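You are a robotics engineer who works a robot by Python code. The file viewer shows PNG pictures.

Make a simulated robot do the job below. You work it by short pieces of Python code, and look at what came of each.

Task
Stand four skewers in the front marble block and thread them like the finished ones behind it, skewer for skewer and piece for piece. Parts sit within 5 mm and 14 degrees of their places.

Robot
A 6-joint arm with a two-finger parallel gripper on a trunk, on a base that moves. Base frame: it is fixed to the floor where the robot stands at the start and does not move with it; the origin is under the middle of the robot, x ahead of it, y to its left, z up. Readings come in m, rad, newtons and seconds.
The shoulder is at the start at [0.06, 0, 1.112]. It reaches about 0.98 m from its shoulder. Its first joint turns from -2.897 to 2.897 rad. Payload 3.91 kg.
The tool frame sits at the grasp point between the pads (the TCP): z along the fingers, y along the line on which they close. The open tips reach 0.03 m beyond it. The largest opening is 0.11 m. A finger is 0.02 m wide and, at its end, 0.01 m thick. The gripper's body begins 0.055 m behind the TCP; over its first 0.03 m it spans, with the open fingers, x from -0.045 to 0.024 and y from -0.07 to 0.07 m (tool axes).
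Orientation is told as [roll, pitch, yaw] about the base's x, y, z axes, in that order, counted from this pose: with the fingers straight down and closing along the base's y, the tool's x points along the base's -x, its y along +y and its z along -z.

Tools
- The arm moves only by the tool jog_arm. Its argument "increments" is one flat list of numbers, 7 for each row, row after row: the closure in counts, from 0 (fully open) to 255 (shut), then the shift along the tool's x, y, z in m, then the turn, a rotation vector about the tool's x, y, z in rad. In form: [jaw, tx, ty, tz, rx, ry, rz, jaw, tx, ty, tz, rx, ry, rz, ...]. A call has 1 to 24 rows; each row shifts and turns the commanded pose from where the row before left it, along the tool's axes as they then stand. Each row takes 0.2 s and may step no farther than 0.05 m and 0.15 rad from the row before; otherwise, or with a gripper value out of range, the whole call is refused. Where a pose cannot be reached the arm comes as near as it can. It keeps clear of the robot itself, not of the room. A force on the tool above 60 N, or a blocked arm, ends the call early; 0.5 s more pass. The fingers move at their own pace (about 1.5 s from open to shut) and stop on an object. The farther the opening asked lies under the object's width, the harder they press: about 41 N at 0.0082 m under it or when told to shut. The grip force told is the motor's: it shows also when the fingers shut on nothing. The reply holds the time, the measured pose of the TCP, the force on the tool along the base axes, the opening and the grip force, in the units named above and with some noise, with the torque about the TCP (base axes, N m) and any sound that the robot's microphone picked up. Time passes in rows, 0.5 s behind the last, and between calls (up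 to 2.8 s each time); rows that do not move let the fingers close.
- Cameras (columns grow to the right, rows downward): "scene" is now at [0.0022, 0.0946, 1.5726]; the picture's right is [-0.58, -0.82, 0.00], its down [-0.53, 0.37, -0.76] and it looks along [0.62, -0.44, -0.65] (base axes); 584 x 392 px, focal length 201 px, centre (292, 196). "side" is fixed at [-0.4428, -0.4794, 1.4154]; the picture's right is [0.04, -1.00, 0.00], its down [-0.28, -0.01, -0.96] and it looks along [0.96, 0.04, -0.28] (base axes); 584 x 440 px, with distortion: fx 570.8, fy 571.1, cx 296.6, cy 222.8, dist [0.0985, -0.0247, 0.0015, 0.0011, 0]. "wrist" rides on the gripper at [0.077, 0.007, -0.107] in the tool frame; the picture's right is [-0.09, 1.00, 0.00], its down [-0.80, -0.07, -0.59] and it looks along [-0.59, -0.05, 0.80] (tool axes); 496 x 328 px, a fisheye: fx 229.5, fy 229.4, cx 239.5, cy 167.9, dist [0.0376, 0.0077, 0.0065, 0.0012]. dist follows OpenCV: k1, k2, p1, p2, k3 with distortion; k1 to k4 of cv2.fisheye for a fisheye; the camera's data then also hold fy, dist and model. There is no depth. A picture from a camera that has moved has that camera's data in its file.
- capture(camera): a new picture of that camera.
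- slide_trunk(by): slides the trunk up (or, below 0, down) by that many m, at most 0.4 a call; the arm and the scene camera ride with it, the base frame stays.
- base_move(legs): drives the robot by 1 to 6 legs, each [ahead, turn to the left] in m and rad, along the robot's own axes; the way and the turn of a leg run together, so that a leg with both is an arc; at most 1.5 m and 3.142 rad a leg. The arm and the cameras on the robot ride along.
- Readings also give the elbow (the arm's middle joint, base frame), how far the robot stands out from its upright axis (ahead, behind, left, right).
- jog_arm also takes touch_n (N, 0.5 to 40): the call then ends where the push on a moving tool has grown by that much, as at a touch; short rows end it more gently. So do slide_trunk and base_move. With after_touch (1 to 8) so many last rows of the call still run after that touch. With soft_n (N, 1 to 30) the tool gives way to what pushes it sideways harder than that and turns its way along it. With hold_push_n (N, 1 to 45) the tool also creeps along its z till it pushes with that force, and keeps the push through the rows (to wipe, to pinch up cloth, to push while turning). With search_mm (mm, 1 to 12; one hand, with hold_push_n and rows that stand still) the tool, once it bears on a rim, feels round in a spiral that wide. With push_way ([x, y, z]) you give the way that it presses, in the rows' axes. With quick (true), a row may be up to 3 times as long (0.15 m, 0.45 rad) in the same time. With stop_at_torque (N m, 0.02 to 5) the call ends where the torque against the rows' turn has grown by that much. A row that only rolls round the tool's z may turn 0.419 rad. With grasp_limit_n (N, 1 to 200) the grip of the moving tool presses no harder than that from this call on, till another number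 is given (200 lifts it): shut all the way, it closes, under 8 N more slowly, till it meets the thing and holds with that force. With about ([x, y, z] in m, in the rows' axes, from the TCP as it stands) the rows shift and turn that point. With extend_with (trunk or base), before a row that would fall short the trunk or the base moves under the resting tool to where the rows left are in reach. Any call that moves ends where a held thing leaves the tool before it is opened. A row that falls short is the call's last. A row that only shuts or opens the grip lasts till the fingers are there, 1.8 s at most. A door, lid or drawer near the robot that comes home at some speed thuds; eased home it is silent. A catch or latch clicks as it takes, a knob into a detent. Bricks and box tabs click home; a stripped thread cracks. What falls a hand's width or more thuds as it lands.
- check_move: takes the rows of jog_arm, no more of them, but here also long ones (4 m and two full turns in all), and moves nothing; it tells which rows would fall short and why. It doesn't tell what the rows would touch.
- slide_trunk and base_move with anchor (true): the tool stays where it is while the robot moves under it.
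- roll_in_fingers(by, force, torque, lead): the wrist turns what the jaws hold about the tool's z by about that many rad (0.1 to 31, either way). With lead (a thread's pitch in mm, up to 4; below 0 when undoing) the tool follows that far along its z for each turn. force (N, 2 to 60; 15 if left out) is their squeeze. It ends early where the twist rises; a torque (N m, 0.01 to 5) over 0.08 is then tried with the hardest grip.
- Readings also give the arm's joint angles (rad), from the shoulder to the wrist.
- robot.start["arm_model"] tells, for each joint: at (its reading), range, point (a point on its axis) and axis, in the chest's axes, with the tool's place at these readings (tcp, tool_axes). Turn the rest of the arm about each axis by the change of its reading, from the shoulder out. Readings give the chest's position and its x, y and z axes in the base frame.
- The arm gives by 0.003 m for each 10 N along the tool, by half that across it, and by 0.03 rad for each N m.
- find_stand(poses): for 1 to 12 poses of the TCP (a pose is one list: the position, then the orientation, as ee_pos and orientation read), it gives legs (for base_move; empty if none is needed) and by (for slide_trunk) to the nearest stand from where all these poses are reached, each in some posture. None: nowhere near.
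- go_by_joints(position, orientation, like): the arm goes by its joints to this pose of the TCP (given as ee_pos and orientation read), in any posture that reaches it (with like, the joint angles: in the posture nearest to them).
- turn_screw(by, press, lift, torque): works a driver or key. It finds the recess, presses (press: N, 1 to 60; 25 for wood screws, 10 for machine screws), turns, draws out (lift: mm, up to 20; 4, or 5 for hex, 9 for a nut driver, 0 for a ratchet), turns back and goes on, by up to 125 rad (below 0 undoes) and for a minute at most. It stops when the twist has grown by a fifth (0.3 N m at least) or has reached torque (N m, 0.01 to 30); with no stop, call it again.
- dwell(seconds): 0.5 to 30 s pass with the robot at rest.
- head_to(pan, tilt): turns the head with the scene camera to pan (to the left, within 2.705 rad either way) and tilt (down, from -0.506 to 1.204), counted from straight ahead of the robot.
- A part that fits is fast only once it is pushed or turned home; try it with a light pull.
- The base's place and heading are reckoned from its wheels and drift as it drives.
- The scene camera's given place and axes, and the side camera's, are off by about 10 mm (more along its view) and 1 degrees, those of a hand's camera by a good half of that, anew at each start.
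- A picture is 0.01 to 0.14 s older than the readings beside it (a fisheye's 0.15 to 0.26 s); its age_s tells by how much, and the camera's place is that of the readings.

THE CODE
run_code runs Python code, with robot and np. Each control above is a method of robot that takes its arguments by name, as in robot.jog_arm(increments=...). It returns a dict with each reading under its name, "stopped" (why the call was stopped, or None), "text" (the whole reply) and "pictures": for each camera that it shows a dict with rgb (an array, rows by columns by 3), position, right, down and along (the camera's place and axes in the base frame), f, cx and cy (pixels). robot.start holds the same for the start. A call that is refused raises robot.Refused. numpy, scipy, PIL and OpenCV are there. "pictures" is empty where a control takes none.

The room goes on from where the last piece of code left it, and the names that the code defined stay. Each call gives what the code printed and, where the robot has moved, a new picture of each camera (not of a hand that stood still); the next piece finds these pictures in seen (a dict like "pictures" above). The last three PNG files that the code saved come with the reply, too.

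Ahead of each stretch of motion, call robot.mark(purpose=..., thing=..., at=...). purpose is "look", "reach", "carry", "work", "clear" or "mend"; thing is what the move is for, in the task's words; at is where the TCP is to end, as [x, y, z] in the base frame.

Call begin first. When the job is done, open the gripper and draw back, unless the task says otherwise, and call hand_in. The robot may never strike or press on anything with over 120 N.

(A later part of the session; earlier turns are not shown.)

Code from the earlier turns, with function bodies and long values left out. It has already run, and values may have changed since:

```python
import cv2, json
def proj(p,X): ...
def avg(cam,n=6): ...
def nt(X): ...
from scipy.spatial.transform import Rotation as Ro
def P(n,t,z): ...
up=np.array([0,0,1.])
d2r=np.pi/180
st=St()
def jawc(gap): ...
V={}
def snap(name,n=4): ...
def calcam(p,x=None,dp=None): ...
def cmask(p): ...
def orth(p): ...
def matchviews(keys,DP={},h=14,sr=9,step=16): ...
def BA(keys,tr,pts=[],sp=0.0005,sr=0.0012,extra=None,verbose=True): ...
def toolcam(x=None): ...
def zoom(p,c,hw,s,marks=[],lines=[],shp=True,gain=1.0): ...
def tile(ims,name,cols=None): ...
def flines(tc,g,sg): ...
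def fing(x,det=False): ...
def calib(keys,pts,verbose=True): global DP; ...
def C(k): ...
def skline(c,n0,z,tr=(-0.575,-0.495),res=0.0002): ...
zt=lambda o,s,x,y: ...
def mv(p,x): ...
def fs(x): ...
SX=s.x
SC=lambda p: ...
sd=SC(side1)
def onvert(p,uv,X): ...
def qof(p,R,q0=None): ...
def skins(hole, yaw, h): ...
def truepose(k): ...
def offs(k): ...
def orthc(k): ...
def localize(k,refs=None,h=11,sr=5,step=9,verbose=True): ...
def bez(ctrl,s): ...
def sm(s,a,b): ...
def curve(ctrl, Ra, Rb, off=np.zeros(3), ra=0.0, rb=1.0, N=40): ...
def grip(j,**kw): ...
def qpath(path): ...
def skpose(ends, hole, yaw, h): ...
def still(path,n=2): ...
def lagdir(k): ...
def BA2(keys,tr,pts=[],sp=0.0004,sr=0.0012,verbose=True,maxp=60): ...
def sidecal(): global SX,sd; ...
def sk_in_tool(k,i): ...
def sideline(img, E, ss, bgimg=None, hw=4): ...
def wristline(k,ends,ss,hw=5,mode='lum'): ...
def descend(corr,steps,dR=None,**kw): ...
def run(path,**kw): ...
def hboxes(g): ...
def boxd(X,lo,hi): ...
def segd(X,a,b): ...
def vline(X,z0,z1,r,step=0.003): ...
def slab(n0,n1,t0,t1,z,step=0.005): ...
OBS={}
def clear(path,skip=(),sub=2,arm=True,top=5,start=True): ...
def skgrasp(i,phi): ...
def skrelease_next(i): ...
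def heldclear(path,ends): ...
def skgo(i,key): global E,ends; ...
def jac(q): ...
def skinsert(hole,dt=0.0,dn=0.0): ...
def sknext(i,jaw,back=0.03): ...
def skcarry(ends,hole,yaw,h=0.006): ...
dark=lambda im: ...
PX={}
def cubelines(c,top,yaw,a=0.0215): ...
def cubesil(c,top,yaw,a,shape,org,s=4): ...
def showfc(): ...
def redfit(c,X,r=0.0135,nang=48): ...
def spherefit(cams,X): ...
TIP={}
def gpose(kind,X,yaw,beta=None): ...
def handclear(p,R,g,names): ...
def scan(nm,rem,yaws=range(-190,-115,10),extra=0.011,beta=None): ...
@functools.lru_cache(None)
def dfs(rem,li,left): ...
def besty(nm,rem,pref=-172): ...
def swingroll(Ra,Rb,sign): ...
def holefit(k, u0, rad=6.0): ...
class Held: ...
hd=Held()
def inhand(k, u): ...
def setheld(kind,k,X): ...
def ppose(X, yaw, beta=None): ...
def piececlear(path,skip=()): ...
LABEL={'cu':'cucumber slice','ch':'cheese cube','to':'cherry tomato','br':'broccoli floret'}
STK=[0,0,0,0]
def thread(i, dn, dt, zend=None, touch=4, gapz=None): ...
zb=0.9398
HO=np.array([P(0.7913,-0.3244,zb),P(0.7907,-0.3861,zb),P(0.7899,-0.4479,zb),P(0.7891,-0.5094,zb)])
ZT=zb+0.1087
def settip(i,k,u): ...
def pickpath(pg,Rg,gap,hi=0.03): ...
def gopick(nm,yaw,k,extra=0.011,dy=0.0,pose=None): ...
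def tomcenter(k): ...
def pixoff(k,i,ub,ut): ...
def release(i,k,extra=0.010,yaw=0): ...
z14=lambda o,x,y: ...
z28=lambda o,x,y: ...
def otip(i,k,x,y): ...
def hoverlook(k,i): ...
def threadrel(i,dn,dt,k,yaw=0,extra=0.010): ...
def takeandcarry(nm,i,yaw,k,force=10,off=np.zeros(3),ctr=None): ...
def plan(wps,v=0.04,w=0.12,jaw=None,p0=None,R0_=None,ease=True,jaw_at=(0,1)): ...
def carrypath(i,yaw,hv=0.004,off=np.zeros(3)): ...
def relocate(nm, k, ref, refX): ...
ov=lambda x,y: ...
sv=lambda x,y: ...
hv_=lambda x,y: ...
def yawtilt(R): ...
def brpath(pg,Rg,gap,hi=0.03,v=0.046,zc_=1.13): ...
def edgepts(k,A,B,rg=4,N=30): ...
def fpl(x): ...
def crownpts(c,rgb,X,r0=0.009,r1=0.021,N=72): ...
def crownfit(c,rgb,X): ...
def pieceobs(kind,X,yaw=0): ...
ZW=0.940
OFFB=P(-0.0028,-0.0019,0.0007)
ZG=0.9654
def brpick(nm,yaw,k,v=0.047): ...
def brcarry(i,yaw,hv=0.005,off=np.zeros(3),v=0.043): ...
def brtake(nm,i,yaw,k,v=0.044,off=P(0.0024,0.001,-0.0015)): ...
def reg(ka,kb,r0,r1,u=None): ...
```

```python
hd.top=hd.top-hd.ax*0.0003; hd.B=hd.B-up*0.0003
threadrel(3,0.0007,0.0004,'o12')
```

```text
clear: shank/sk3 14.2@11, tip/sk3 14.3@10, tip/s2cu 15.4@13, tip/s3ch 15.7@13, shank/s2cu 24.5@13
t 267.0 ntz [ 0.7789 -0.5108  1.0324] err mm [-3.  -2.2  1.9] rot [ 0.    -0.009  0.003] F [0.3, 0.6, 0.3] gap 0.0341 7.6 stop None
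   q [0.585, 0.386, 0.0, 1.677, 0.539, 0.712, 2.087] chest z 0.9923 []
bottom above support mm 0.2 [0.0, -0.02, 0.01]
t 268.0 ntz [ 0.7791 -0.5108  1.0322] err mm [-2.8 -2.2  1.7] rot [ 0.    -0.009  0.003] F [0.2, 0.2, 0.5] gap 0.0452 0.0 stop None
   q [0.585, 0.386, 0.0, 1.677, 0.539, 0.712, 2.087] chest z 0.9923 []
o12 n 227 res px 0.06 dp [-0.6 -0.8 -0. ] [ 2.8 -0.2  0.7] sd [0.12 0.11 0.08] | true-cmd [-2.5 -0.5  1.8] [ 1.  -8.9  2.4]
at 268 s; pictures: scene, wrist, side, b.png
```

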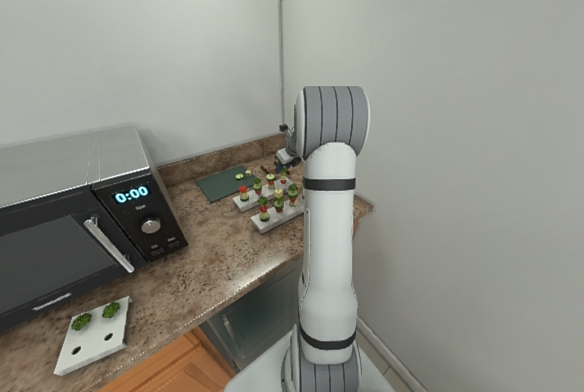

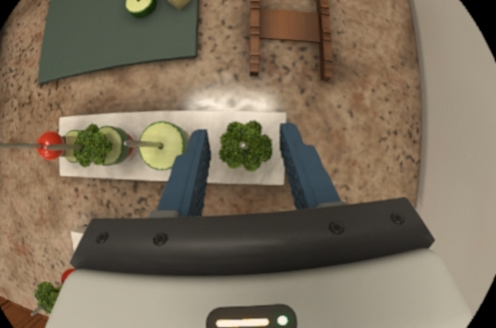

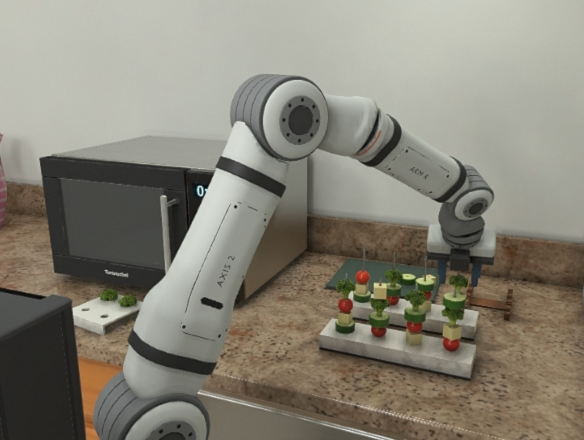

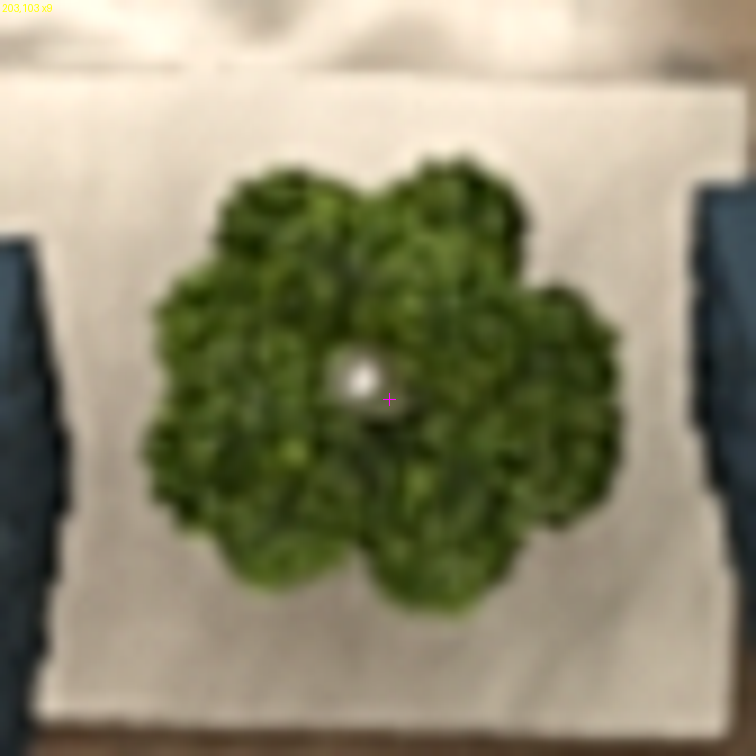

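```python
otip(3,'o12',362,381)
def brpath(pg,Rg,gap,hi=0.03,v=0.046,zc_=1.13):
    g=np.array([0,0,0.027]); G0=st.p+st.R@g; G1=pg+Rg@g; bk=-st.R[:,0]*np.array([1,1,0]); bk/=np.linalg.norm(bk)
    Ga=G0+bk*0.002; Ga[2]=max(G0[2]+0.005,ZT-0.012); n0,t0,_=nt(Ga)[0]; n1,t1,z1=nt(G1)[0]
    c=[Ga,Ga+up*0.075,P(n0-0.03,t0+0.04,zc_+0.02),P(0.63,-0.22,zc_),P(0.54,-0.05,zc_-0.03),P(min(n1-0.03,0.54),t1-0.01,z1+0.13),G1+up*(hi+0.05),G1+up*hi]
    return plan([(Ga-st.R@g,st.R)]+curve(c,st.R,Rg,g,0.12,0.80,N=60),v=v,w=0.13,jaw=jawc(gap),jaw_at=(0.45,0.8))
for yaw in (-130,-133,-136,-138):
    pg,Rg=gpose('br',PX['brB'],yaw); pg[2]=ZG
    pa=brpath(pg,Rg,0.045,hi=0.032,v=0.047); pa=pa+[(pa[-1][0],pg+up*d,Rg) for d in (0.018,0.008,0.002,0,0)]
    print(yaw); clear(pa,top=8); qpath(pa); print([round(handclear(p_,R_,0.045,['mw','handle','knob'])*1e3) for j,p_,R_ in pa[8:]])
```

```text
tip 3 lean [  0.96   1.45 108.7 ] change [-2.53  2.    0.  ]
-130
clear: tip/holder 3.3@21, tip/s3br 3.7@0, tip/brB 4.9@20, body/handle 8.6@18, shank/brB 13.2@21, tip/sk3 16.0@1, tip/s2cu 16.5@0, shank/s3br 16.9@0
rows 23 min [-0.7165 -0.3256  1.5981  0.2176  0.2503  2.1438  0.    ] max [0.5776 0.3687 2.2535 0.4963 0.896  2.7665 0.    ] maxstep [0.1467 0.1141 0.0912 0.0499 0.0969 0.1008]
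[121, 107, 97, 83, 65, 65, 52, 38, 14, 9, 9, 9, 9, 9, 9]
-133
clear: tip/holder 3.3@21, tip/s3br 3.7@0, tip/brB 4.8@20, body/handle 11.7@18, shank/brB 13.2@21, tip/sk3 16.0@1, tip/brC 16.3@21, tip/s2cu 16.5@0
rows 23 min [-0.7326 -0.3301  1.5982  0.1512  0.2337  2.1439  0.    ] max [0.5776 0.3687 2.2566 0.4963 0.8907 2.8906 0.    ] maxstep [0.149  0.1146 0.0919 0.0524 0.0974 0.1126]
[120, 106, 98, 84, 66, 65, 53, 42, 17, 12, 12, 12, 12, 12, 12]
-136
row 15 out of reach 0.0014006863185162773
row 16 out of reach 0.0021635814235306462
clear: tip/holder 3.3@21, tip/s3br 3.7@0, tip/brB 4.8@20, shank/brB 13.2@21, tip/brC 14.7@21, body/handle 15.1@18, tip/sk3 16.0@1, tip/s2cu 16.5@0
rows 23 min [-0.744  -0.334   1.5982  0.0878  0.2237  2.1439  0.    ] max [0.5776 0.3687 2.259  0.4962 0.8868 3.002  0.0022] maxstep [0.1513 0.1151 0.0926 0.0612 0.0975 0.1248]
[120, 105, 97, 85, 67, 66, 54, 46, 21, 15, 15, 15, 15, 15, 15]
-138
row 14 out of reach 0.005346525092210937
row 15 out of reach 0.0085982034205379
row 16 out of reach 0.009132211273941466
row 17 out of reach 0.007026454253888026
row 18 out of reach 0.006080361450471829
row 19 out of reach 0.005385138923432176
row 20 out of reach 0.004959995600883764
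row 21 out of reach 0.004816925373378911
row 22 out of reach 0.0048169253733788015
clear: tip/holder 3.3@21, tip/s3br 3.7@0, tip/brB 4.8@20, shank/brB 13.3@21, tip/brC 13.6@21, tip/sk3 16.0@1, tip/s2cu 16.5@0, shank/s3br 16.9@0
rows 23 min [-0.7421 -0.3363  1.5982  0.0851  0.2189  2.1439  0.    ] max [0.5776 0.3687 2.2603 0.4962 0.8846 3.002  0.0091] maxstep [0.1528 0.1153 0.0931 0.0671 0.0983 0.1331]
[119, 104, 96, 85, 68, 66, 55, 46, 23, 18, 18, 18, 18, 18, 18]
at 268 s; pictures: none, as the robot has not moved
```

```python
ZG=0.9652
brpick('brB',-133,'p13')
```

```text
clear: tip/holder 3.1@21, tip/s3br 3.7@0, tip/brB 4.6@20, body/handle 11.9@21, shank/brB 12.9@21, tip/sk3 16.0@1, tip/brC 16.2@21, tip/s2cu 16.5@0
rows 24 min [-0.7325 -0.3282  1.5983  0.1507  0.2336  2.144   0.    ] max [0.5776 0.3686 2.2558 0.4962 0.8906 2.892  0.    ] maxstep [0.1494 0.1154 0.0922 0.0525 0.0957 0.1133]
mw 0.01185034203585093
t 272.9 ntz [0.6049 0.1087 0.9644] err mm [-0.2 -0.5 -0.1] rot [-0.    -0.003 -0.004] F [-0.2, 0.1, 0.0] gap 0.0452 0.1 stop None
   q [-0.726, 0.147, 0.0, 2.229, 0.26, 0.234, 2.782] chest z 0.9923 []
p13 n 124 res px 0.16 dp [ 0.6 -1.1 -0.3] [ 1.5 -1.2  1.1] sd [0.09 0.11 0.12] | true-cmd [-1.8 -1.4  2.3] [ 0.2 -4.5 -2.6]
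crown [0.6095 0.1147 0.94  ] vs PX [0.13 0.01] 0.017601530018954068 4 in tool [-5.8999 -0.2161 27.7397] true z 0.9667866088016848
top in tool [ 1.0907 -0.1731 16.1906]
at 273 s; pictures: scene, wrist, side, a.png
```

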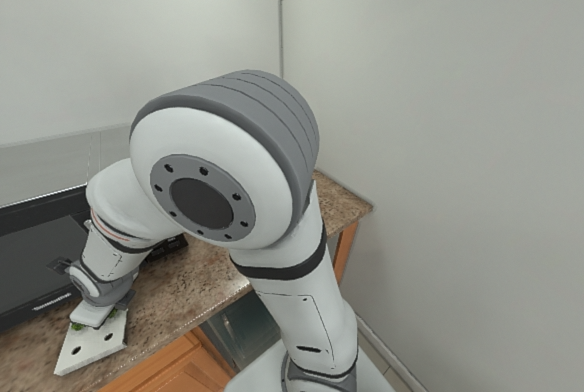

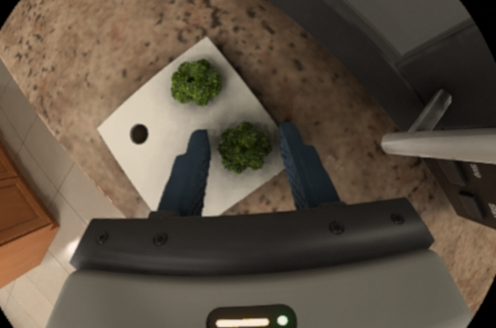

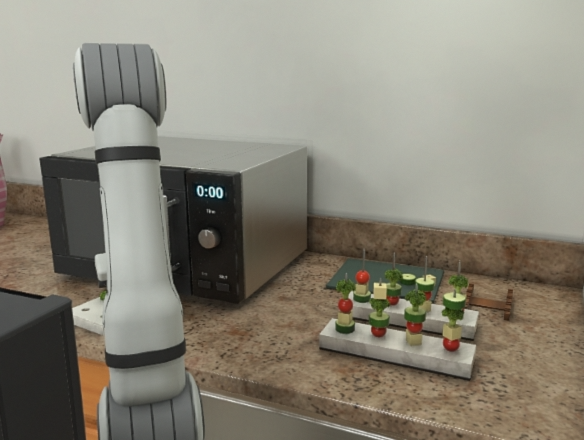

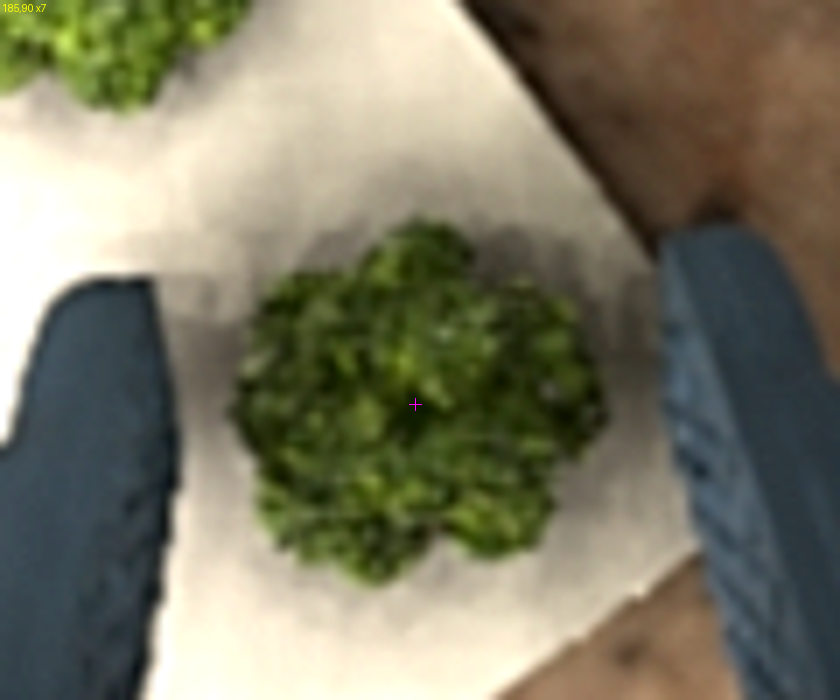

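```python
def brtake(nm,i,yaw,k,v=0.044,off=P(0.0024,0.001,-0.0015),adj=None):
    OBS.pop(nm,None); st.gap=0.0353; j0=st.jaw; p0=st.p.copy(); dy=hd.top[1]-0.0002
    if abs(dy)<0.0008 and adj is None: dy=0
    d=st.R[:,1]*dy+(0 if adj is None else adj)
    st.p=p0+d; st.jaw=255; hd.top=hd.top-st.R.T@d; hd.top[1]=0.0002
    pa=brcarry(i,yaw,off=off,v=v); c=clear(pa); pc=piececlear(pa,skip=('holder',)); print(pc); Q=qpath(pa); p1=st.p.copy(); st.jaw=j0; st.p=p0
    mw=min(handclear(p_,R_,0.036,['mw','handle','knob']) for j,p_,R_ in pa); print('mw',mw)
    assert c>0.002 and min(pc[:-5])>3 and len(pa)<=24 and mw>0.007 and Q[:,5].max()<2.97
    r=run(([(j0,p1,st.R.copy())] if np.linalg.norm(d)>0 else [])+[(255,p1,st.R.copy())],grasp_limit_n=10)
    if r['grasp_force']<6: r=run([(255,p1,st.R.copy())]*2)
    assert r['grasp_force']>5 and 0.033<r['finger_gap']<0.038
    g='g'+k[1:]; snap(g,12); localize(g); p,R=truepose(g); hd.ax=R.T@up; t2=R.T@(PX[nm]+up*(hd.h/2+0.0015)-p); print('top in tool',t2*1e3,'planned',hd.top*1e3); t2[1]=0.0002; hd.top=t2
    pa=brcarry(i,yaw,off=off,v=v); assert len(pa)<=24
    robot.mark(purpose='carry',thing=LABEL['br'],at=list(ppose(HO[i]+up*STK[i],yaw)[0]))
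    run(pa); hoverlook(k,i)
    for a,b in (('p'+k[1:],g),(g,k)): print(a,b,'inner',reg(a,b,0,12),'mid',reg(a,b,12,19),'outer',reg(a,b,20,28))
    tile([zoom(V[g],(245,145),(34,34),7,marks=[hd.u],gain=1.9),zoom(V[k],(245,145),(34,34),7,marks=[hd.u],gain=1.5),zoom(hd.side,proj(sd,TIP[i]+up*0.015)[0],(17,17),14,marks=proj(sd,[TIP[i],hd.B,hd.B+up*hd.h]),gain=1.3)],'b.png')
def brcarry(i,yaw,hv=0.005,off=np.zeros(3),v=0.043):
    b=hd.top-hd.ax*hd.h; B0=st.p+st.R@b; B1=TIP[i]+up*hv+off; p1,R1=ppose(B1,yaw); Ba=B0+up*0.022
    n0,t0,z0=nt(Ba)[0]; n1,t1,z1=nt(B1)[0]
    c=[Ba,Ba+up*0.07,P(min(n0-0.03,0.535),t0-0.01,z0+0.105),P(0.53,-0.06,1.07),P(0.62,-0.23,1.10),P(n1-0.035,t1+0.03,1.115),B1+up*0.06,B1+up*0.014]
    first=[(st.jaw,st.p+up*d,st.R.copy()) for d in (0.007,0.022)]
    pa=plan(curve(c,st.R,R1,b,0.25,0.88,N=60),v=v,w=0.13,p0=first[-1][1])
    pa=first+pa+[(st.jaw,p1+up*d,R1) for d in (0.005,0.001,0)]
    return still(pa,min(2,24-len(pa))) if len(pa)<24 else pa
fw=st.R[:,0]*[1,1,0]; fw/=np.linalg.norm(fw)
brtake('brB',0,-172,'h13',v=0.042,adj=-up*0.0016-fw*0.0009)
```

```text
clear: tip/holder 4.3@0, body/handle 9.9@1, tip/brC 14.2@0, body/mw 19.0@0, shank/holder 23.3@0
[19, 19, 24, 58, 65, 70, 81, 73, 72, 81, 87, 98, 101, 88, 81, 54, 34, 15, 6, 2, 1, 1, 1]
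rows 23 min [-0.7321 -0.3193  1.749   0.146   0.2479  2.4182  0.    ] max [0.2492 0.162  2.2567 0.3644 0.8251 2.9065 0.    ] maxstep [0.1228 0.0999 0.0853 0.0391 0.0926 0.0788]
mw 0.009964858741855955
t 274.2 ntz [0.6004 0.1066 0.9644] err mm [-3.8 -2.2  1.5] rot [-0.    -0.003 -0.005] F [0.9, -0.1, 1.6] gap 0.0357 8.1 stop None
   q [-0.728, 0.147, 0.0, 2.238, 0.269, 0.225, 2.775] chest z 0.9923 []
g13 n 122 res px 0.14 dp [ 0.3 -0.5  0.5] [ 1.3 -2.8 -2.4] sd [0.09 0.11 0.13] | true-cmd [-1.9 -2.   2. ] [ 1.6 -5.2 -4.1]
top in tool [ 3.2063 -0.1056 15.2932] planned [ 2.6862  0.2    15.2827]
t 278.9 ntz [ 0.7818 -0.3281  1.1021] err mm [-3.  -1.9  2.2] rot [-0.005 -0.006 -0.002] F [0.5, 0.4, 0.5] gap 0.0356 7.8 stop None
   q [0.258, 0.148, 0.0, 1.81, 0.337, 0.698, 2.505] chest z 0.9923 []
h13 n 344 res px 0.05 dp [ 0.8 -1.3  0.6] [ 2.7 -1.8 -0.8] sd [0.1  0.13 0.1 ] | true-cmd [-3.8 -1.7  1.8] [-0.9 -6.7  1.2]
bottom - tip (mm) [-1.07 -0.74  5.42] axis [-0.0067  0.0009  1.    ]
in the x28 crop: top [218. 210.] bottom [232. 212.] tip [209. 173.] rod [207. 183.]
p13 g13 inner [ 1.48 -1.81  2.81  0.6 ] mid [ 0.94 -1.83  0.37  0.44] outer [ 1.09 -1.86  1.35  0.57]
g13 h13 inner [ 0.23 -0.89 -2.38  0.54] mid [ 0.22 -0.07 -0.51  0.57] outer [-0.28 -0.03 -0.23  0.65]
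at 279 s; pictures: scene, wrist, side, a.png, b.png
```

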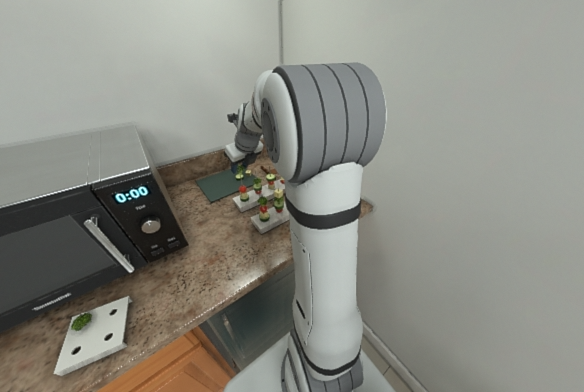

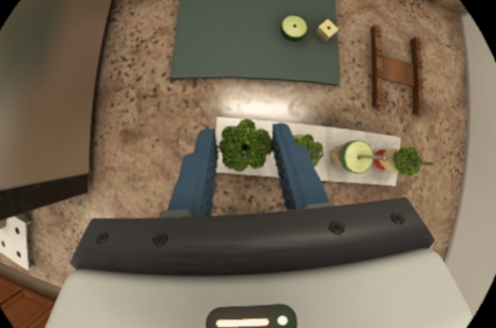

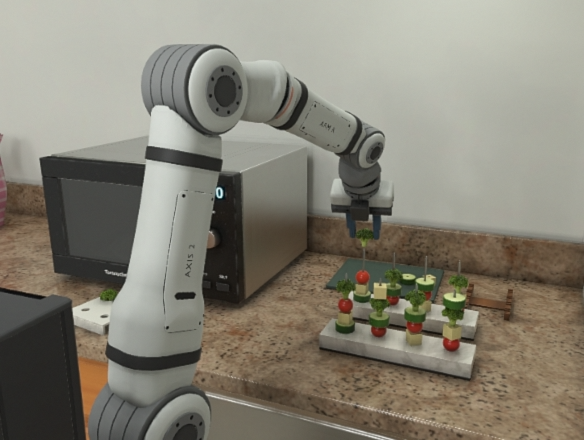

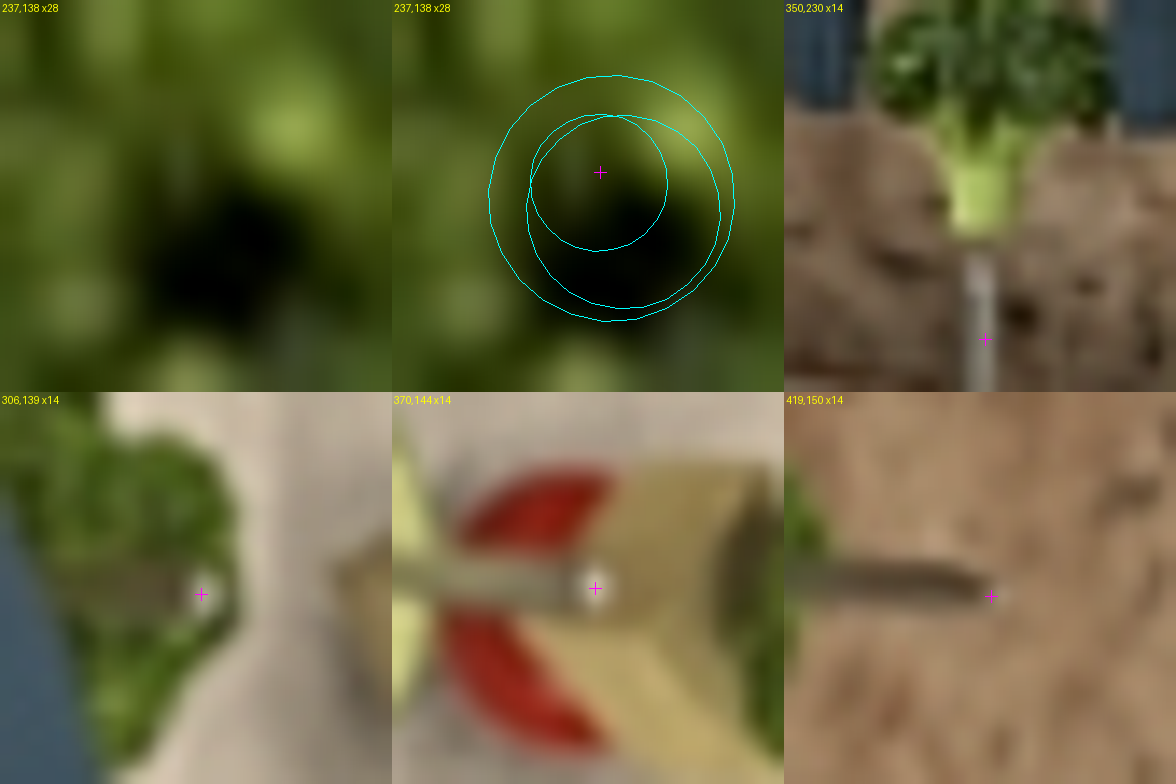

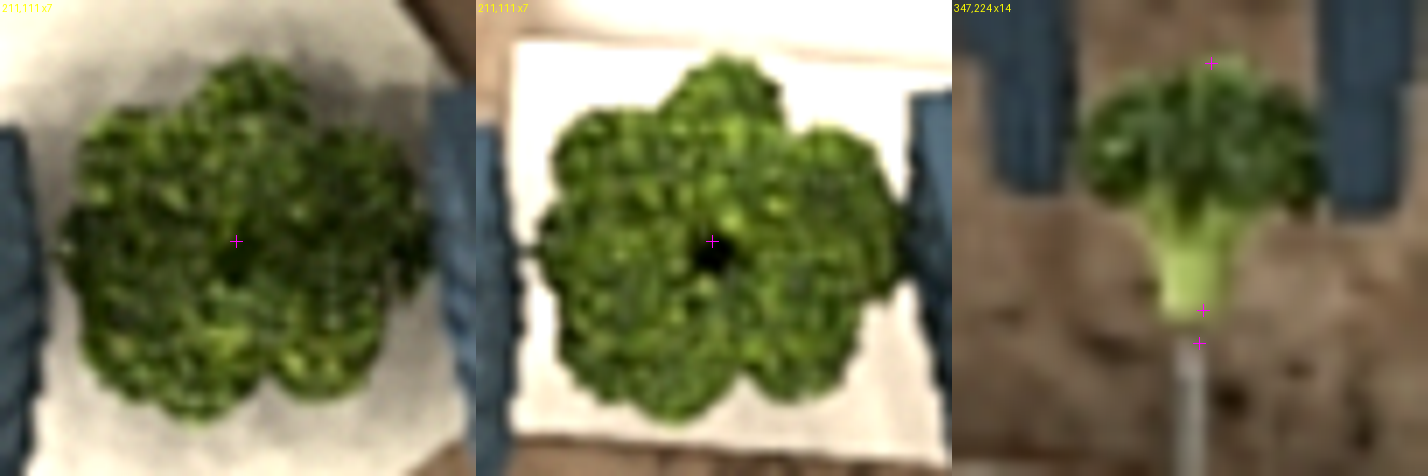

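```python
print('h11 h13 inner',reg('h11','h13',0,12),'mid',reg('h11','h13',12,19),'outer',reg('h11','h13',20,28))
threadrel(0,0.0017,0.0007,'o13')
```

```text
h11 h13 inner [-0.44 -0.71 -0.54  0.72] mid [-0.09 -0.54 -1.65  0.6 ] outer [-0.14 -0.5  -1.35  0.88]
clear: shank/sk0 14.3@12, tip/sk0 14.3@10, tip/s0to 19.5@12, tip/s1br 20.4@12, shank/s1br 26.9@12
t 282.4 ntz [ 0.7825 -0.3268  1.0468] err mm [-2.3 -2.8  0.8] rot [-0.005 -0.006 -0.002] F [-0.3, 0.5, 0.3] gap 0.0356 8.3 stop None
   q [0.255, 0.199, 0.0, 1.902, 0.405, 0.565, 2.423] chest z 0.9923 []
bottom above support mm -0.8 [-0.03, 0.0, 0.01]
t 283.1 ntz [ 0.7826 -0.3269  1.0465] err mm [-2.2 -2.9  0.5] rot [-0.005 -0.006 -0.002] F [0.1, -0.2, -0.1] gap 0.0446 0.0 stop None
   q [0.255, 0.199, 0.0, 1.902, 0.405, 0.564, 2.423] chest z 0.9923 []
o13 n 228 res px 0.06 dp [ 0.2 -1.8  0.2] [ 2.2 -0.9  2.1] sd [0.1  0.14 0.11] | true-cmd [-2.3 -2.7  1.1] [-1.5 -6.9  0.9]
at 283 s; pictures: scene, wrist, side, b.png
```

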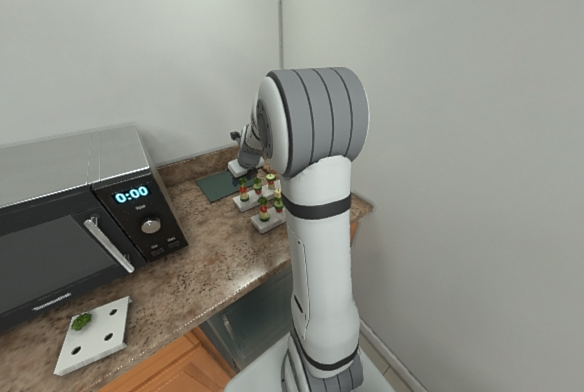

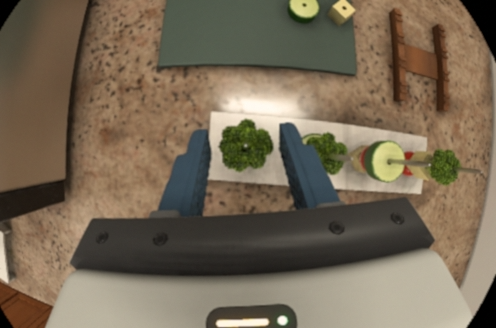

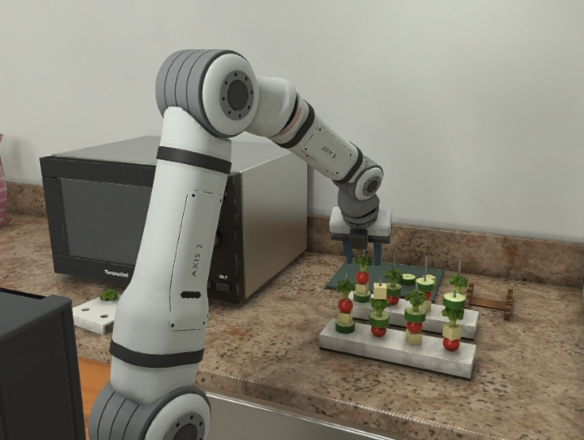

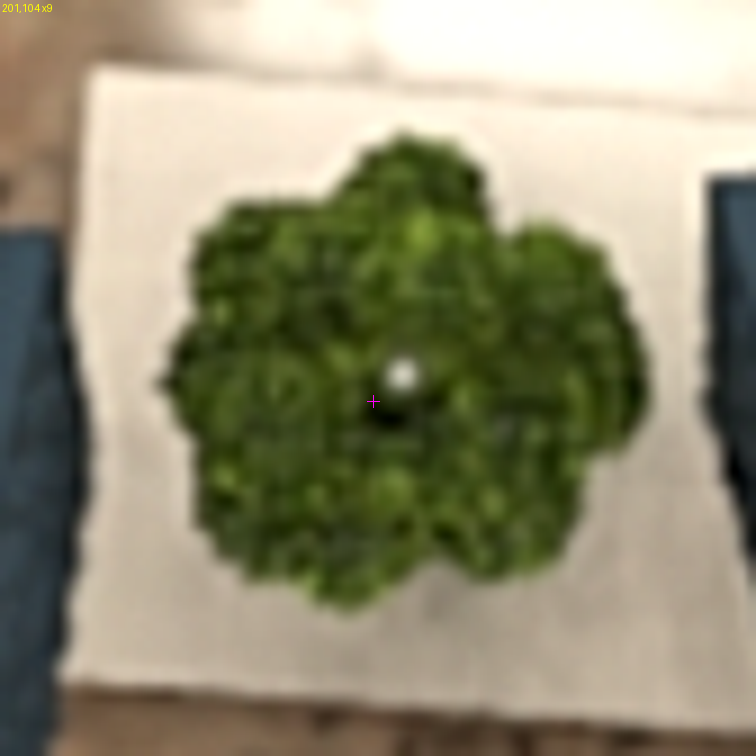

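```python
otip(0,'o13',402,374)
OFFB=P(-0.0023,-0.0016,0.0011)
brpick('brC',-127,'p14',v=0.042)
```

```text
tip 0 lean [  1.76  -1.57 108.7 ] change [ 0.04 -0.    0.  ]
clear: tip/holder 3.1@21, tip/s0br 3.6@0, tip/brC 4.7@20, shank/brC 12.9@21, tip/sk0 15.2@1, shank/s0br 15.8@0, shank/sk0 17.7@0, tip/s1br 21.5@0
rows 24 min [-0.7862 -0.2894  1.8318  0.1954  0.2802  2.4389  0.    ] max [0.2468 0.2513 2.2123 0.3705 0.8121 2.8182 0.    ] maxstep [0.1158 0.096  0.0652 0.0487 0.0828 0.0688]
mw 0.029242098077544458
t 288.1 ntz [0.6154 0.1615 0.964 ] err mm [-0.6 -1.4 -0.1] rot [ 0.001 -0.008 -0.007] F [0.1, 0.0, -1.0] gap 0.0446 0.1 stop None
   q [-0.782, 0.241, 0.0, 2.103, 0.312, 0.269, 2.693] chest z 0.9923 []
p14 n 126 res px 0.14 dp [-0.7  0.2  0.9] [ 1.5 -1.3 -0.6] sd [0.13 0.1  0.19] | true-cmd [-2.6 -1.3  1. ] [ 0.  -8.3 -5.7]
crown [0.6203 0.1696 0.94  ] vs PX [0.19 0.34] 0.0174226110019363 7 in tool [-4.0007  0.3455 26.9345] true z 0.9650922819639015
top in tool [ 3.0102  0.4344 15.398 ]
at 288 s; pictures: scene, wrist, side, a.png
```

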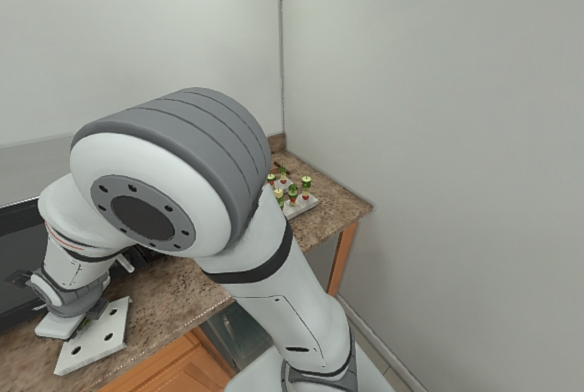

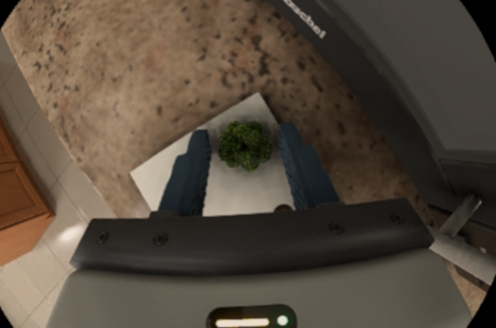

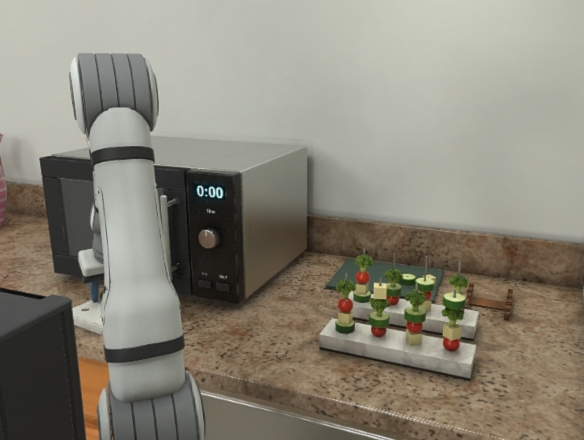

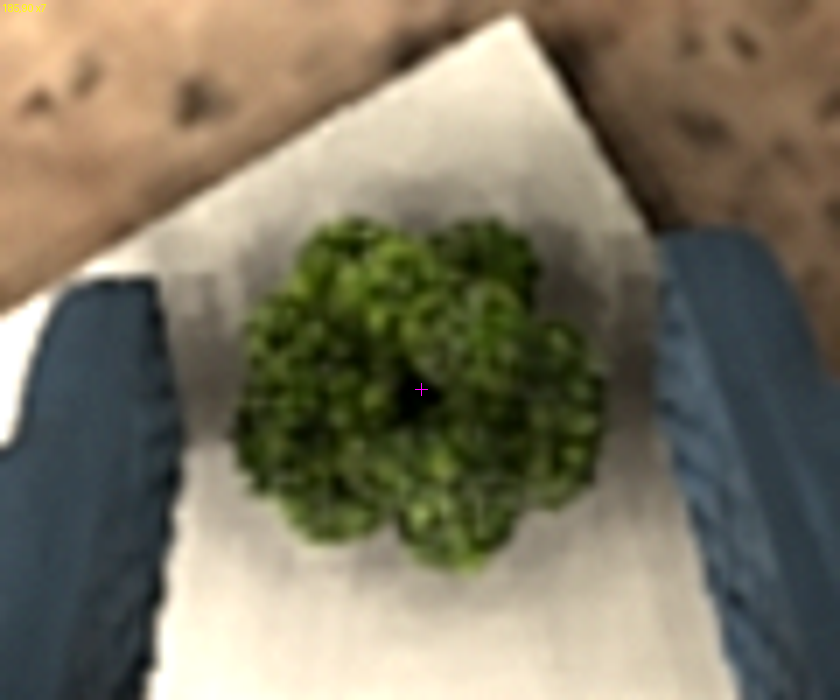

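```python
brtake('brC',2,-175,'h14',v=0.046,off=P(0.0033,0.0015,-0.001))
print('h12 h14 inner',reg('h12','h14',0,12),'mid',reg('h12','h14',12,19),'outer',reg('h12','h14',20,28))
```

```text
clear: tip/holder 5.5@0, shank/holder 24.5@0, tip/sk2 25.3@22, tip/counter 28.0@0, body/handle 28.4@0
[72, 72, 76, 93, 79, 67, 67, 74, 68, 75, 92, 105, 94, 67, 56, 62, 63, 52, 36, 16, 7, 3, 2, 2]
rows 24 min [-0.7856 -0.3109  1.6198  0.1957  0.2979  2.2251  0.    ] max [0.4713 0.2622 2.2366 0.4415 0.8881 2.8195 0.    ] maxstep [0.136  0.1067 0.0963 0.0415 0.0791 0.0853]
mw 0.028368140441478944
t 289.3 ntz [0.6159 0.1615 0.9644] err mm [-0.2 -1.3  0.3] rot [-0.    -0.007  0.002] F [0.6, 0.6, 0.6] gap 0.035 8.8 stop None
   q [-0.78, 0.241, 0.0, 2.101, 0.33, 0.272, 2.667] chest z 0.9923 []
g14 n 127 res px 0.14 dp [-0.2 -0.3  0.5] [ 1.8 -0.9 -0.2] sd [0.12 0.09 0.17] | true-cmd [-1.8 -1.7  1. ] [ 0.6 -7.5  2.7]
top in tool [ 2.885  -0.395  15.3382] planned [ 3.0102  0.2    15.398 ]
t 294.2 ntz [ 0.7813 -0.447   1.1037] err mm [-2.9 -0.7  3.1] rot [-0.002 -0.003  0.002] F [1.2, -0.2, 0.0] gap 0.0335 11.0 stop None
   q [0.48, 0.257, 0.0, 1.665, 0.419, 0.792, 2.307] chest z 0.9923 []
h14 n 351 res px 0.05 dp [ 0.8 -1.4  0.8] [ 1.4 -0.5 -0.1] sd [0.15 0.13 0.05] | true-cmd [-2.3 -1.6  2.7] [-0.7 -4.   3.4]
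bottom - tip (mm) [ 1.24 -0.07  6.75] axis [-0.004   0.0007  1.    ]
in the x28 crop: top [219. 222.] bottom [228. 222.] tip [227. 267.] rod [231. 271.]
p14 g14 inner [ 0.5   0.05 -1.11  0.64] mid [ 1.13 -0.48 -0.88  0.45] outer [ 0.45 -0.16 -0.66  0.53]
g14 h14 inner [  0.34  -3.47 -12.55   0.69] mid [ 4.68 -0.78 -2.63  0.24] outer [  0.03  -2.62 -11.79   0.49]
h12 h14 inner [  0.17  -3.35 -10.48   0.77] mid [-1.72 -1.44 -0.74  0.23] outer [-0.31 -2.92 -8.67  0.84]
at 294 s; pictures: scene, wrist, side, a.png, b.png
```

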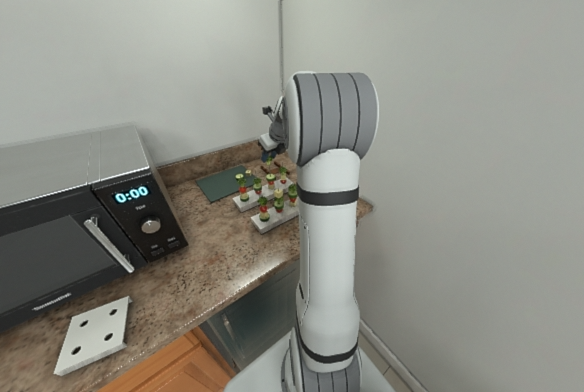

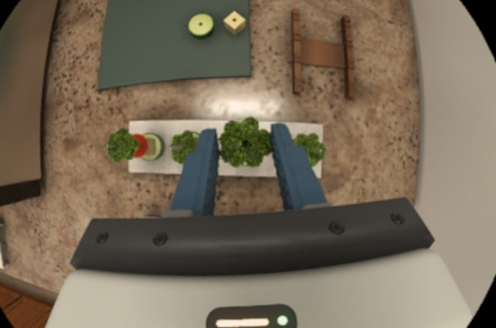

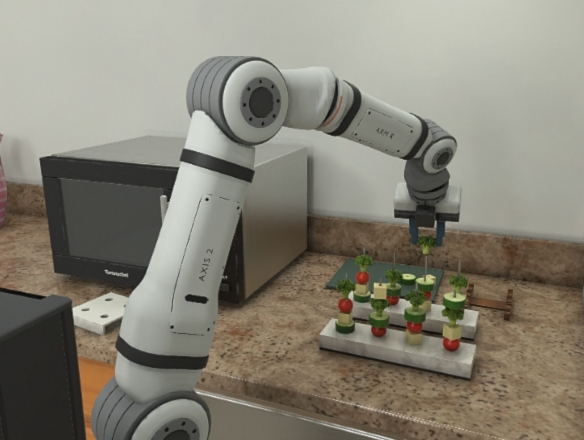

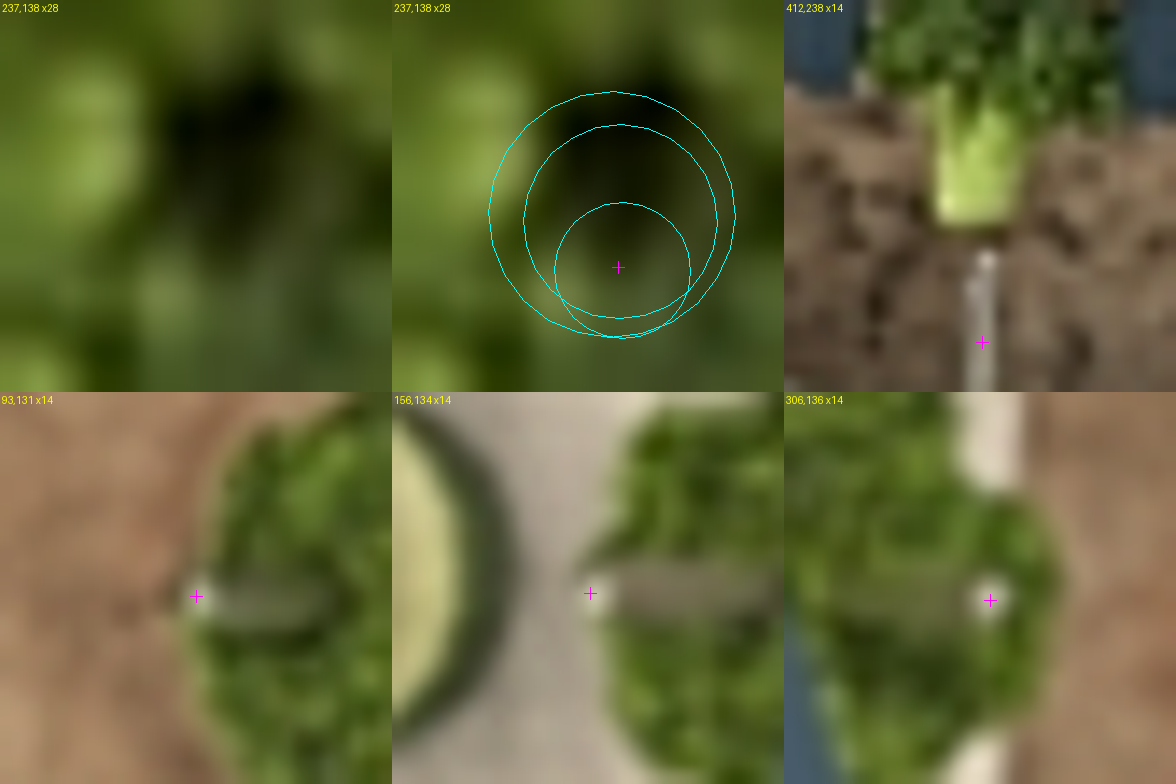

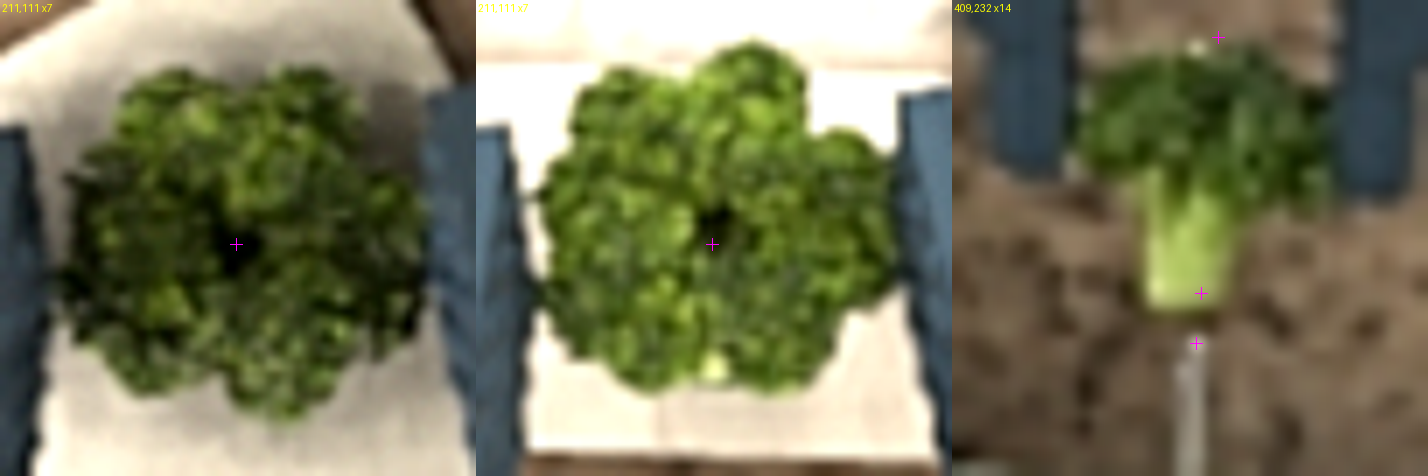

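```python
from scipy.ndimage import map_coordinates
from scipy.optimize import minimize
snap('h14x',30); tc=toolcam()
def prepf(k):
    im=V[k]['rgb'].astype(np.float32); g=np.log(im[...,1]+8); b=im[...,2]
    m=(b<0.55*im[...,1]).astype(np.float32); lp=cv2.GaussianBlur(g*m,(0,0),2.5)/np.maximum(cv2.GaussianBlur(m,(0,0),2.5),1e-3)
    return cv2.GaussianBlur((g-lp),(0,0),0.5)
def reg3(ka,kb,x0,ring=None,Hd=0.012):
    ax=hd.ax; ex=np.cross([0,1,0],-ax); ex/=np.linalg.norm(ex); ey=np.cross(ax,ex); Bm=np.array([ex,ey,ax]).T
    ring=hd.top-ax*0.0135 if ring is None else ring
    g=np.arange(-0.015,0.0151,0.0004); X,Y=np.meshgrid(g,g); r=np.hypot(X,Y); m=(r<0.0145)&(r>0.003)
    pts=np.c_[X[m],Y[m],Hd*np.sqrt(1-(r[m]/0.0175)**2)]
    a,b=prepf(ka),prepf(kb); ua=proj(tc,ring+pts@Bm.T); A=map_coordinates(a,[ua[:,1],ua[:,0]],order=3); A=(A-A.mean())/A.std()
    from scipy.ndimage import spline_filter; bs=spline_filter(b)
    def f(x):
        Q=pts@Ro.from_rotvec(np.array(x[2:5])*d2r).as_matrix().T+[x[0]*1e-3,x[1]*1e-3,0]; u=proj(tc,ring+Q@Bm.T)
        B=map_coordinates(bs,[u[:,1],u[:,0]],order=3,prefilter=False); return -(A*(B-B.mean())/B.std()).mean()
    best=None
    for ry in (-4,0,4,8):
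        s0=np.array(x0,float); s0[3]=ry; s0[0]-=ry*d2r*8
        s=minimize(f,s0,method='Nelder-Mead',options=dict(initial_simplex=np.vstack([s0,s0+np.diag([.3,.3,2,2,2])]),xatol=0.01,fatol=1e-4,maxiter=600))
        if best is None or s.fun<best.fun: best=s
    x=best.x; bot=Ro.from_rotvec(x[2:5]*d2r).as_matrix()@[0,0,-23]+[x[0],x[1],0]
    print(ka,kb,'shift fwd,left',np.round(x[:2],2),'rot',np.round(x[2:],1),'ncc %.2f'%-best.fun,'stem shift',np.round(bot[:2],2))
    return x,Bm
x,Bm=reg3('p14','h14x',[2,0,0,0,12]); print(Bm.T)
reg3('g14','h14x',[2,0,0,0,12]); reg3('h12','h14x',[2,0,0,0,10]); reg3('g12','h12',[0,0,0,0,0]); reg3('p12','h12',[0,-0.5,0,0,1]); reg3('g11','h11',[0,0,0,0,0]); reg3('g13','h13',[0,0,0,0,0])
sI=mv(avg('side',40),SX); u=proj(sd,TIP[2])[0]; im=sI['rgb'].astype(float); x0=int(u[0])-7
for y in range(int(u[1])-9,int(u[1])+12):
    gr=im[y,x0:x0+15,1]-im[y,x0:x0+15,0]*0.8; gr=np.clip(gr-np.median(gr[[0,1,13,14]]),0,None); bl=im[y,x0:x0+15,2]-0.55*im[y,x0:x0+15,0]; bl=np.clip(bl-np.median(bl),0,None); xs=np.arange(x0,x0+15)
    z=ZT+(u[1]-y)*0.00195; print(y,'green c %.2f sum %.0f'%((gr**2*xs).sum()/(gr**2).sum(),gr.sum()),'| grey c %.2f sum %.0f'%((bl**2*xs).sum()/max((bl**2).sum(),1e-9),bl.sum()),'| rod line %.2f'%proj(sd,HO[2]+(TIP[2]-HO[2])*(z-zb)/0.1087)[0][0])
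```

```text
p14 h14x shift fwd,left [-0.46  1.49] rot [14.7 12.3 13.2] ncc 0.44 stem shift [-5.94  6.66]
[[ 0.8546 -0.      0.5193]
 [ 0.0029 -1.     -0.0048]
 [ 0.5193  0.0056 -0.8546]]
g14 h14x shift fwd,left [0.21 1.71] rot [12.6  7.5 13.4] ncc 0.46 stem shift [-3.32  6.32]
h12 h14x shift fwd,left [1.76 0.68] rot [ 5.2 -0.1  8.8] ncc 0.81 stem shift [1.62 2.76]
g12 h12 shift fwd,left [-1.21  1.4 ] rot [8.4 6.9 0.4] ncc 0.61 stem shift [-3.98  4.75]
p12 h12 shift fwd,left [-1.03  0.78] rot [8.4 8.1 2.1] ncc 0.43 stem shift [-4.32  4.07]
g11 h11 shift fwd,left [-1.01  1.06] rot [6.6 6.2 0.4] ncc 0.55 stem shift [-3.49  3.68]
g13 h13 shift fwd,left [-1.29  0.82] rot [5.5 9.2 0.6] ncc 0.62 stem shift [-4.96  2.99]
247 green c 425.83 sum 207 | grey c 425.00 sum 44 | rod line 426.49
248 green c 425.54 sum 208 | grey c 422.99 sum 43 | rod line 426.44
249 green c 425.30 sum 206 | grey c 421.86 sum 37 | rod line 426.38
250 green c 425.19 sum 214 | grey c 421.71 sum 29 | rod line 426.33
251 green c 425.06 sum 209 | grey c 426.91 sum 19 | rod line 426.27
252 green c 424.90 sum 180 | grey c 425.84 sum 23 | rod line 426.21
253 green c 424.78 sum 108 | grey c 423.11 sum 25 | rod line 426.16
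254 green c 424.58 sum 42 | grey c 419.15 sum 25 | rod line 426.10
255 green c 425.05 sum 13 | grey c 426.78 sum 15 | rod line 426.05
256 green c 426.30 sum 32 | grey c 426.14 sum 42 | rod line 425.99
257 green c 426.19 sum 25 | grey c 425.90 sum 34 | rod line 425.94
258 green c 425.88 sum 42 | grey c 425.54 sum 48 | rod line 425.88
259 green c 425.97 sum 42 | grey c 425.65 sum 48 | rod line 425.83
260 green c 426.12 sum 44 | grey c 425.77 sum 45 | rod line 425.77
261 green c 426.20 sum 37 | grey c 426.08 sum 53 | rod line 425.72
262 green c 426.05 sum 47 | grey c 425.84 sum 46 | rod line 425.67
263 green c 425.74 sum 45 | grey c 425.63 sum 48 | rod line 425.61
264 green c 425.63 sum 35 | grey c 425.58 sum 46 | rod line 425.56
265 green c 425.38 sum 38 | grey c 425.52 sum 40 | rod line 425.50
266 green c 423.15 sum 39 | grey c 424.83 sum 33 | rod line 425.45
267 green c 420.39 sum 36 | grey c 421.31 sum 34 | rod line 425.40
at 294 s; pictures: none, as the robot has not moved
```

```python
p,R=truepose('h14'); Btrue=TIP[2]+P(0.0015,0.0023,0.0062)
ax=Bm@(Ro.from_rotvec(np.array([4.3,1.0,0])*d2r).as_matrix()@[0,0,1.0]); b=R.T@(Btrue-p)
hd.ax=ax; hd.top=b+ax*hd.h; print(nt(R@ax),hd.top*1e3)
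dR=Ro.from_rotvec(np.cross(R@ax,up)).as_matrix(); R1=dR@st.R; Bc=st.p+st.R@b; B1=Bc+(TIP[2]+up*0.0035-Btrue)
pa=[]
for f,fz in ((0.35,0.1),(0.8,0.5),(1,1),(1,1),(1,1)):
    Rf=Ro.from_rotvec(Ro.from_matrix(dR).as_rotvec()*f).as_matrix()@st.R; d=B1-Bc; pa.append((st.jaw,Bc+d*[f,f,fz]-Rf@b,Rf))
clear(pa); qpath(pa); run(pa); hoverlook('h14b',2)
sI=mv(avg('side',30),SX)
tile([zoom(V['h14b'],(245,145),(34,34),7,marks=[hd.u],gain=1.5),zoom(sI,proj(sd,TIP[2]+up*0.012)[0],(17,17),16,marks=proj(sd,[TIP[2],hd.B,hd.B+up*hd.h]),gain=1.3)],'b.png')
```

```text
[[ 0.0202 -0.0724  0.9972]] [ 3.4923  0.6003 16.4782]
clear: tip/sk2 23.4@2, tip/sk1 35.1@2, tip/sk3 38.0@2, shank/sk2 41.8@2, shank/sk1 44.9@2
rows 5 min [0.4526 0.2374 1.6785 0.3627 0.7062 2.3233 0.    ] max [0.4649 0.2532 1.7113 0.3954 0.7623 2.3289 0.    ] maxstep [0.0085 0.0114 0.0216 0.0229 0.0373 0.0043]
t 295.3 ntz [ 0.7774 -0.4463  1.1008] err mm [-4.3 -1.2  3. ] rot [-0.001 -0.004  0.004] F [-0.1, 0.0, 0.2] gap 0.0335 11.0 stop None
   q [0.461, 0.229, 0.0, 1.717, 0.37, 0.707, 2.313] chest z 0.9923 []
h14b n 357 res px 0.05 dp [ 1.1 -1.7 -0.3] [1.4 0.5 1.4] sd [0.14 0.13 0.05] | true-cmd [-3.1 -0.9  1.4] [-1.5 -4.6  4.3]
bottom - tip (mm) [-0.84  0.65  2.19] axis [-0.0009  0.0006  1.    ]
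in the x28 crop: top [206. 196.] bottom [113. 239.] tip [133. 211.] rod [115. 225.]
at 295 s; pictures: scene, wrist, side, a.png, b.png
```

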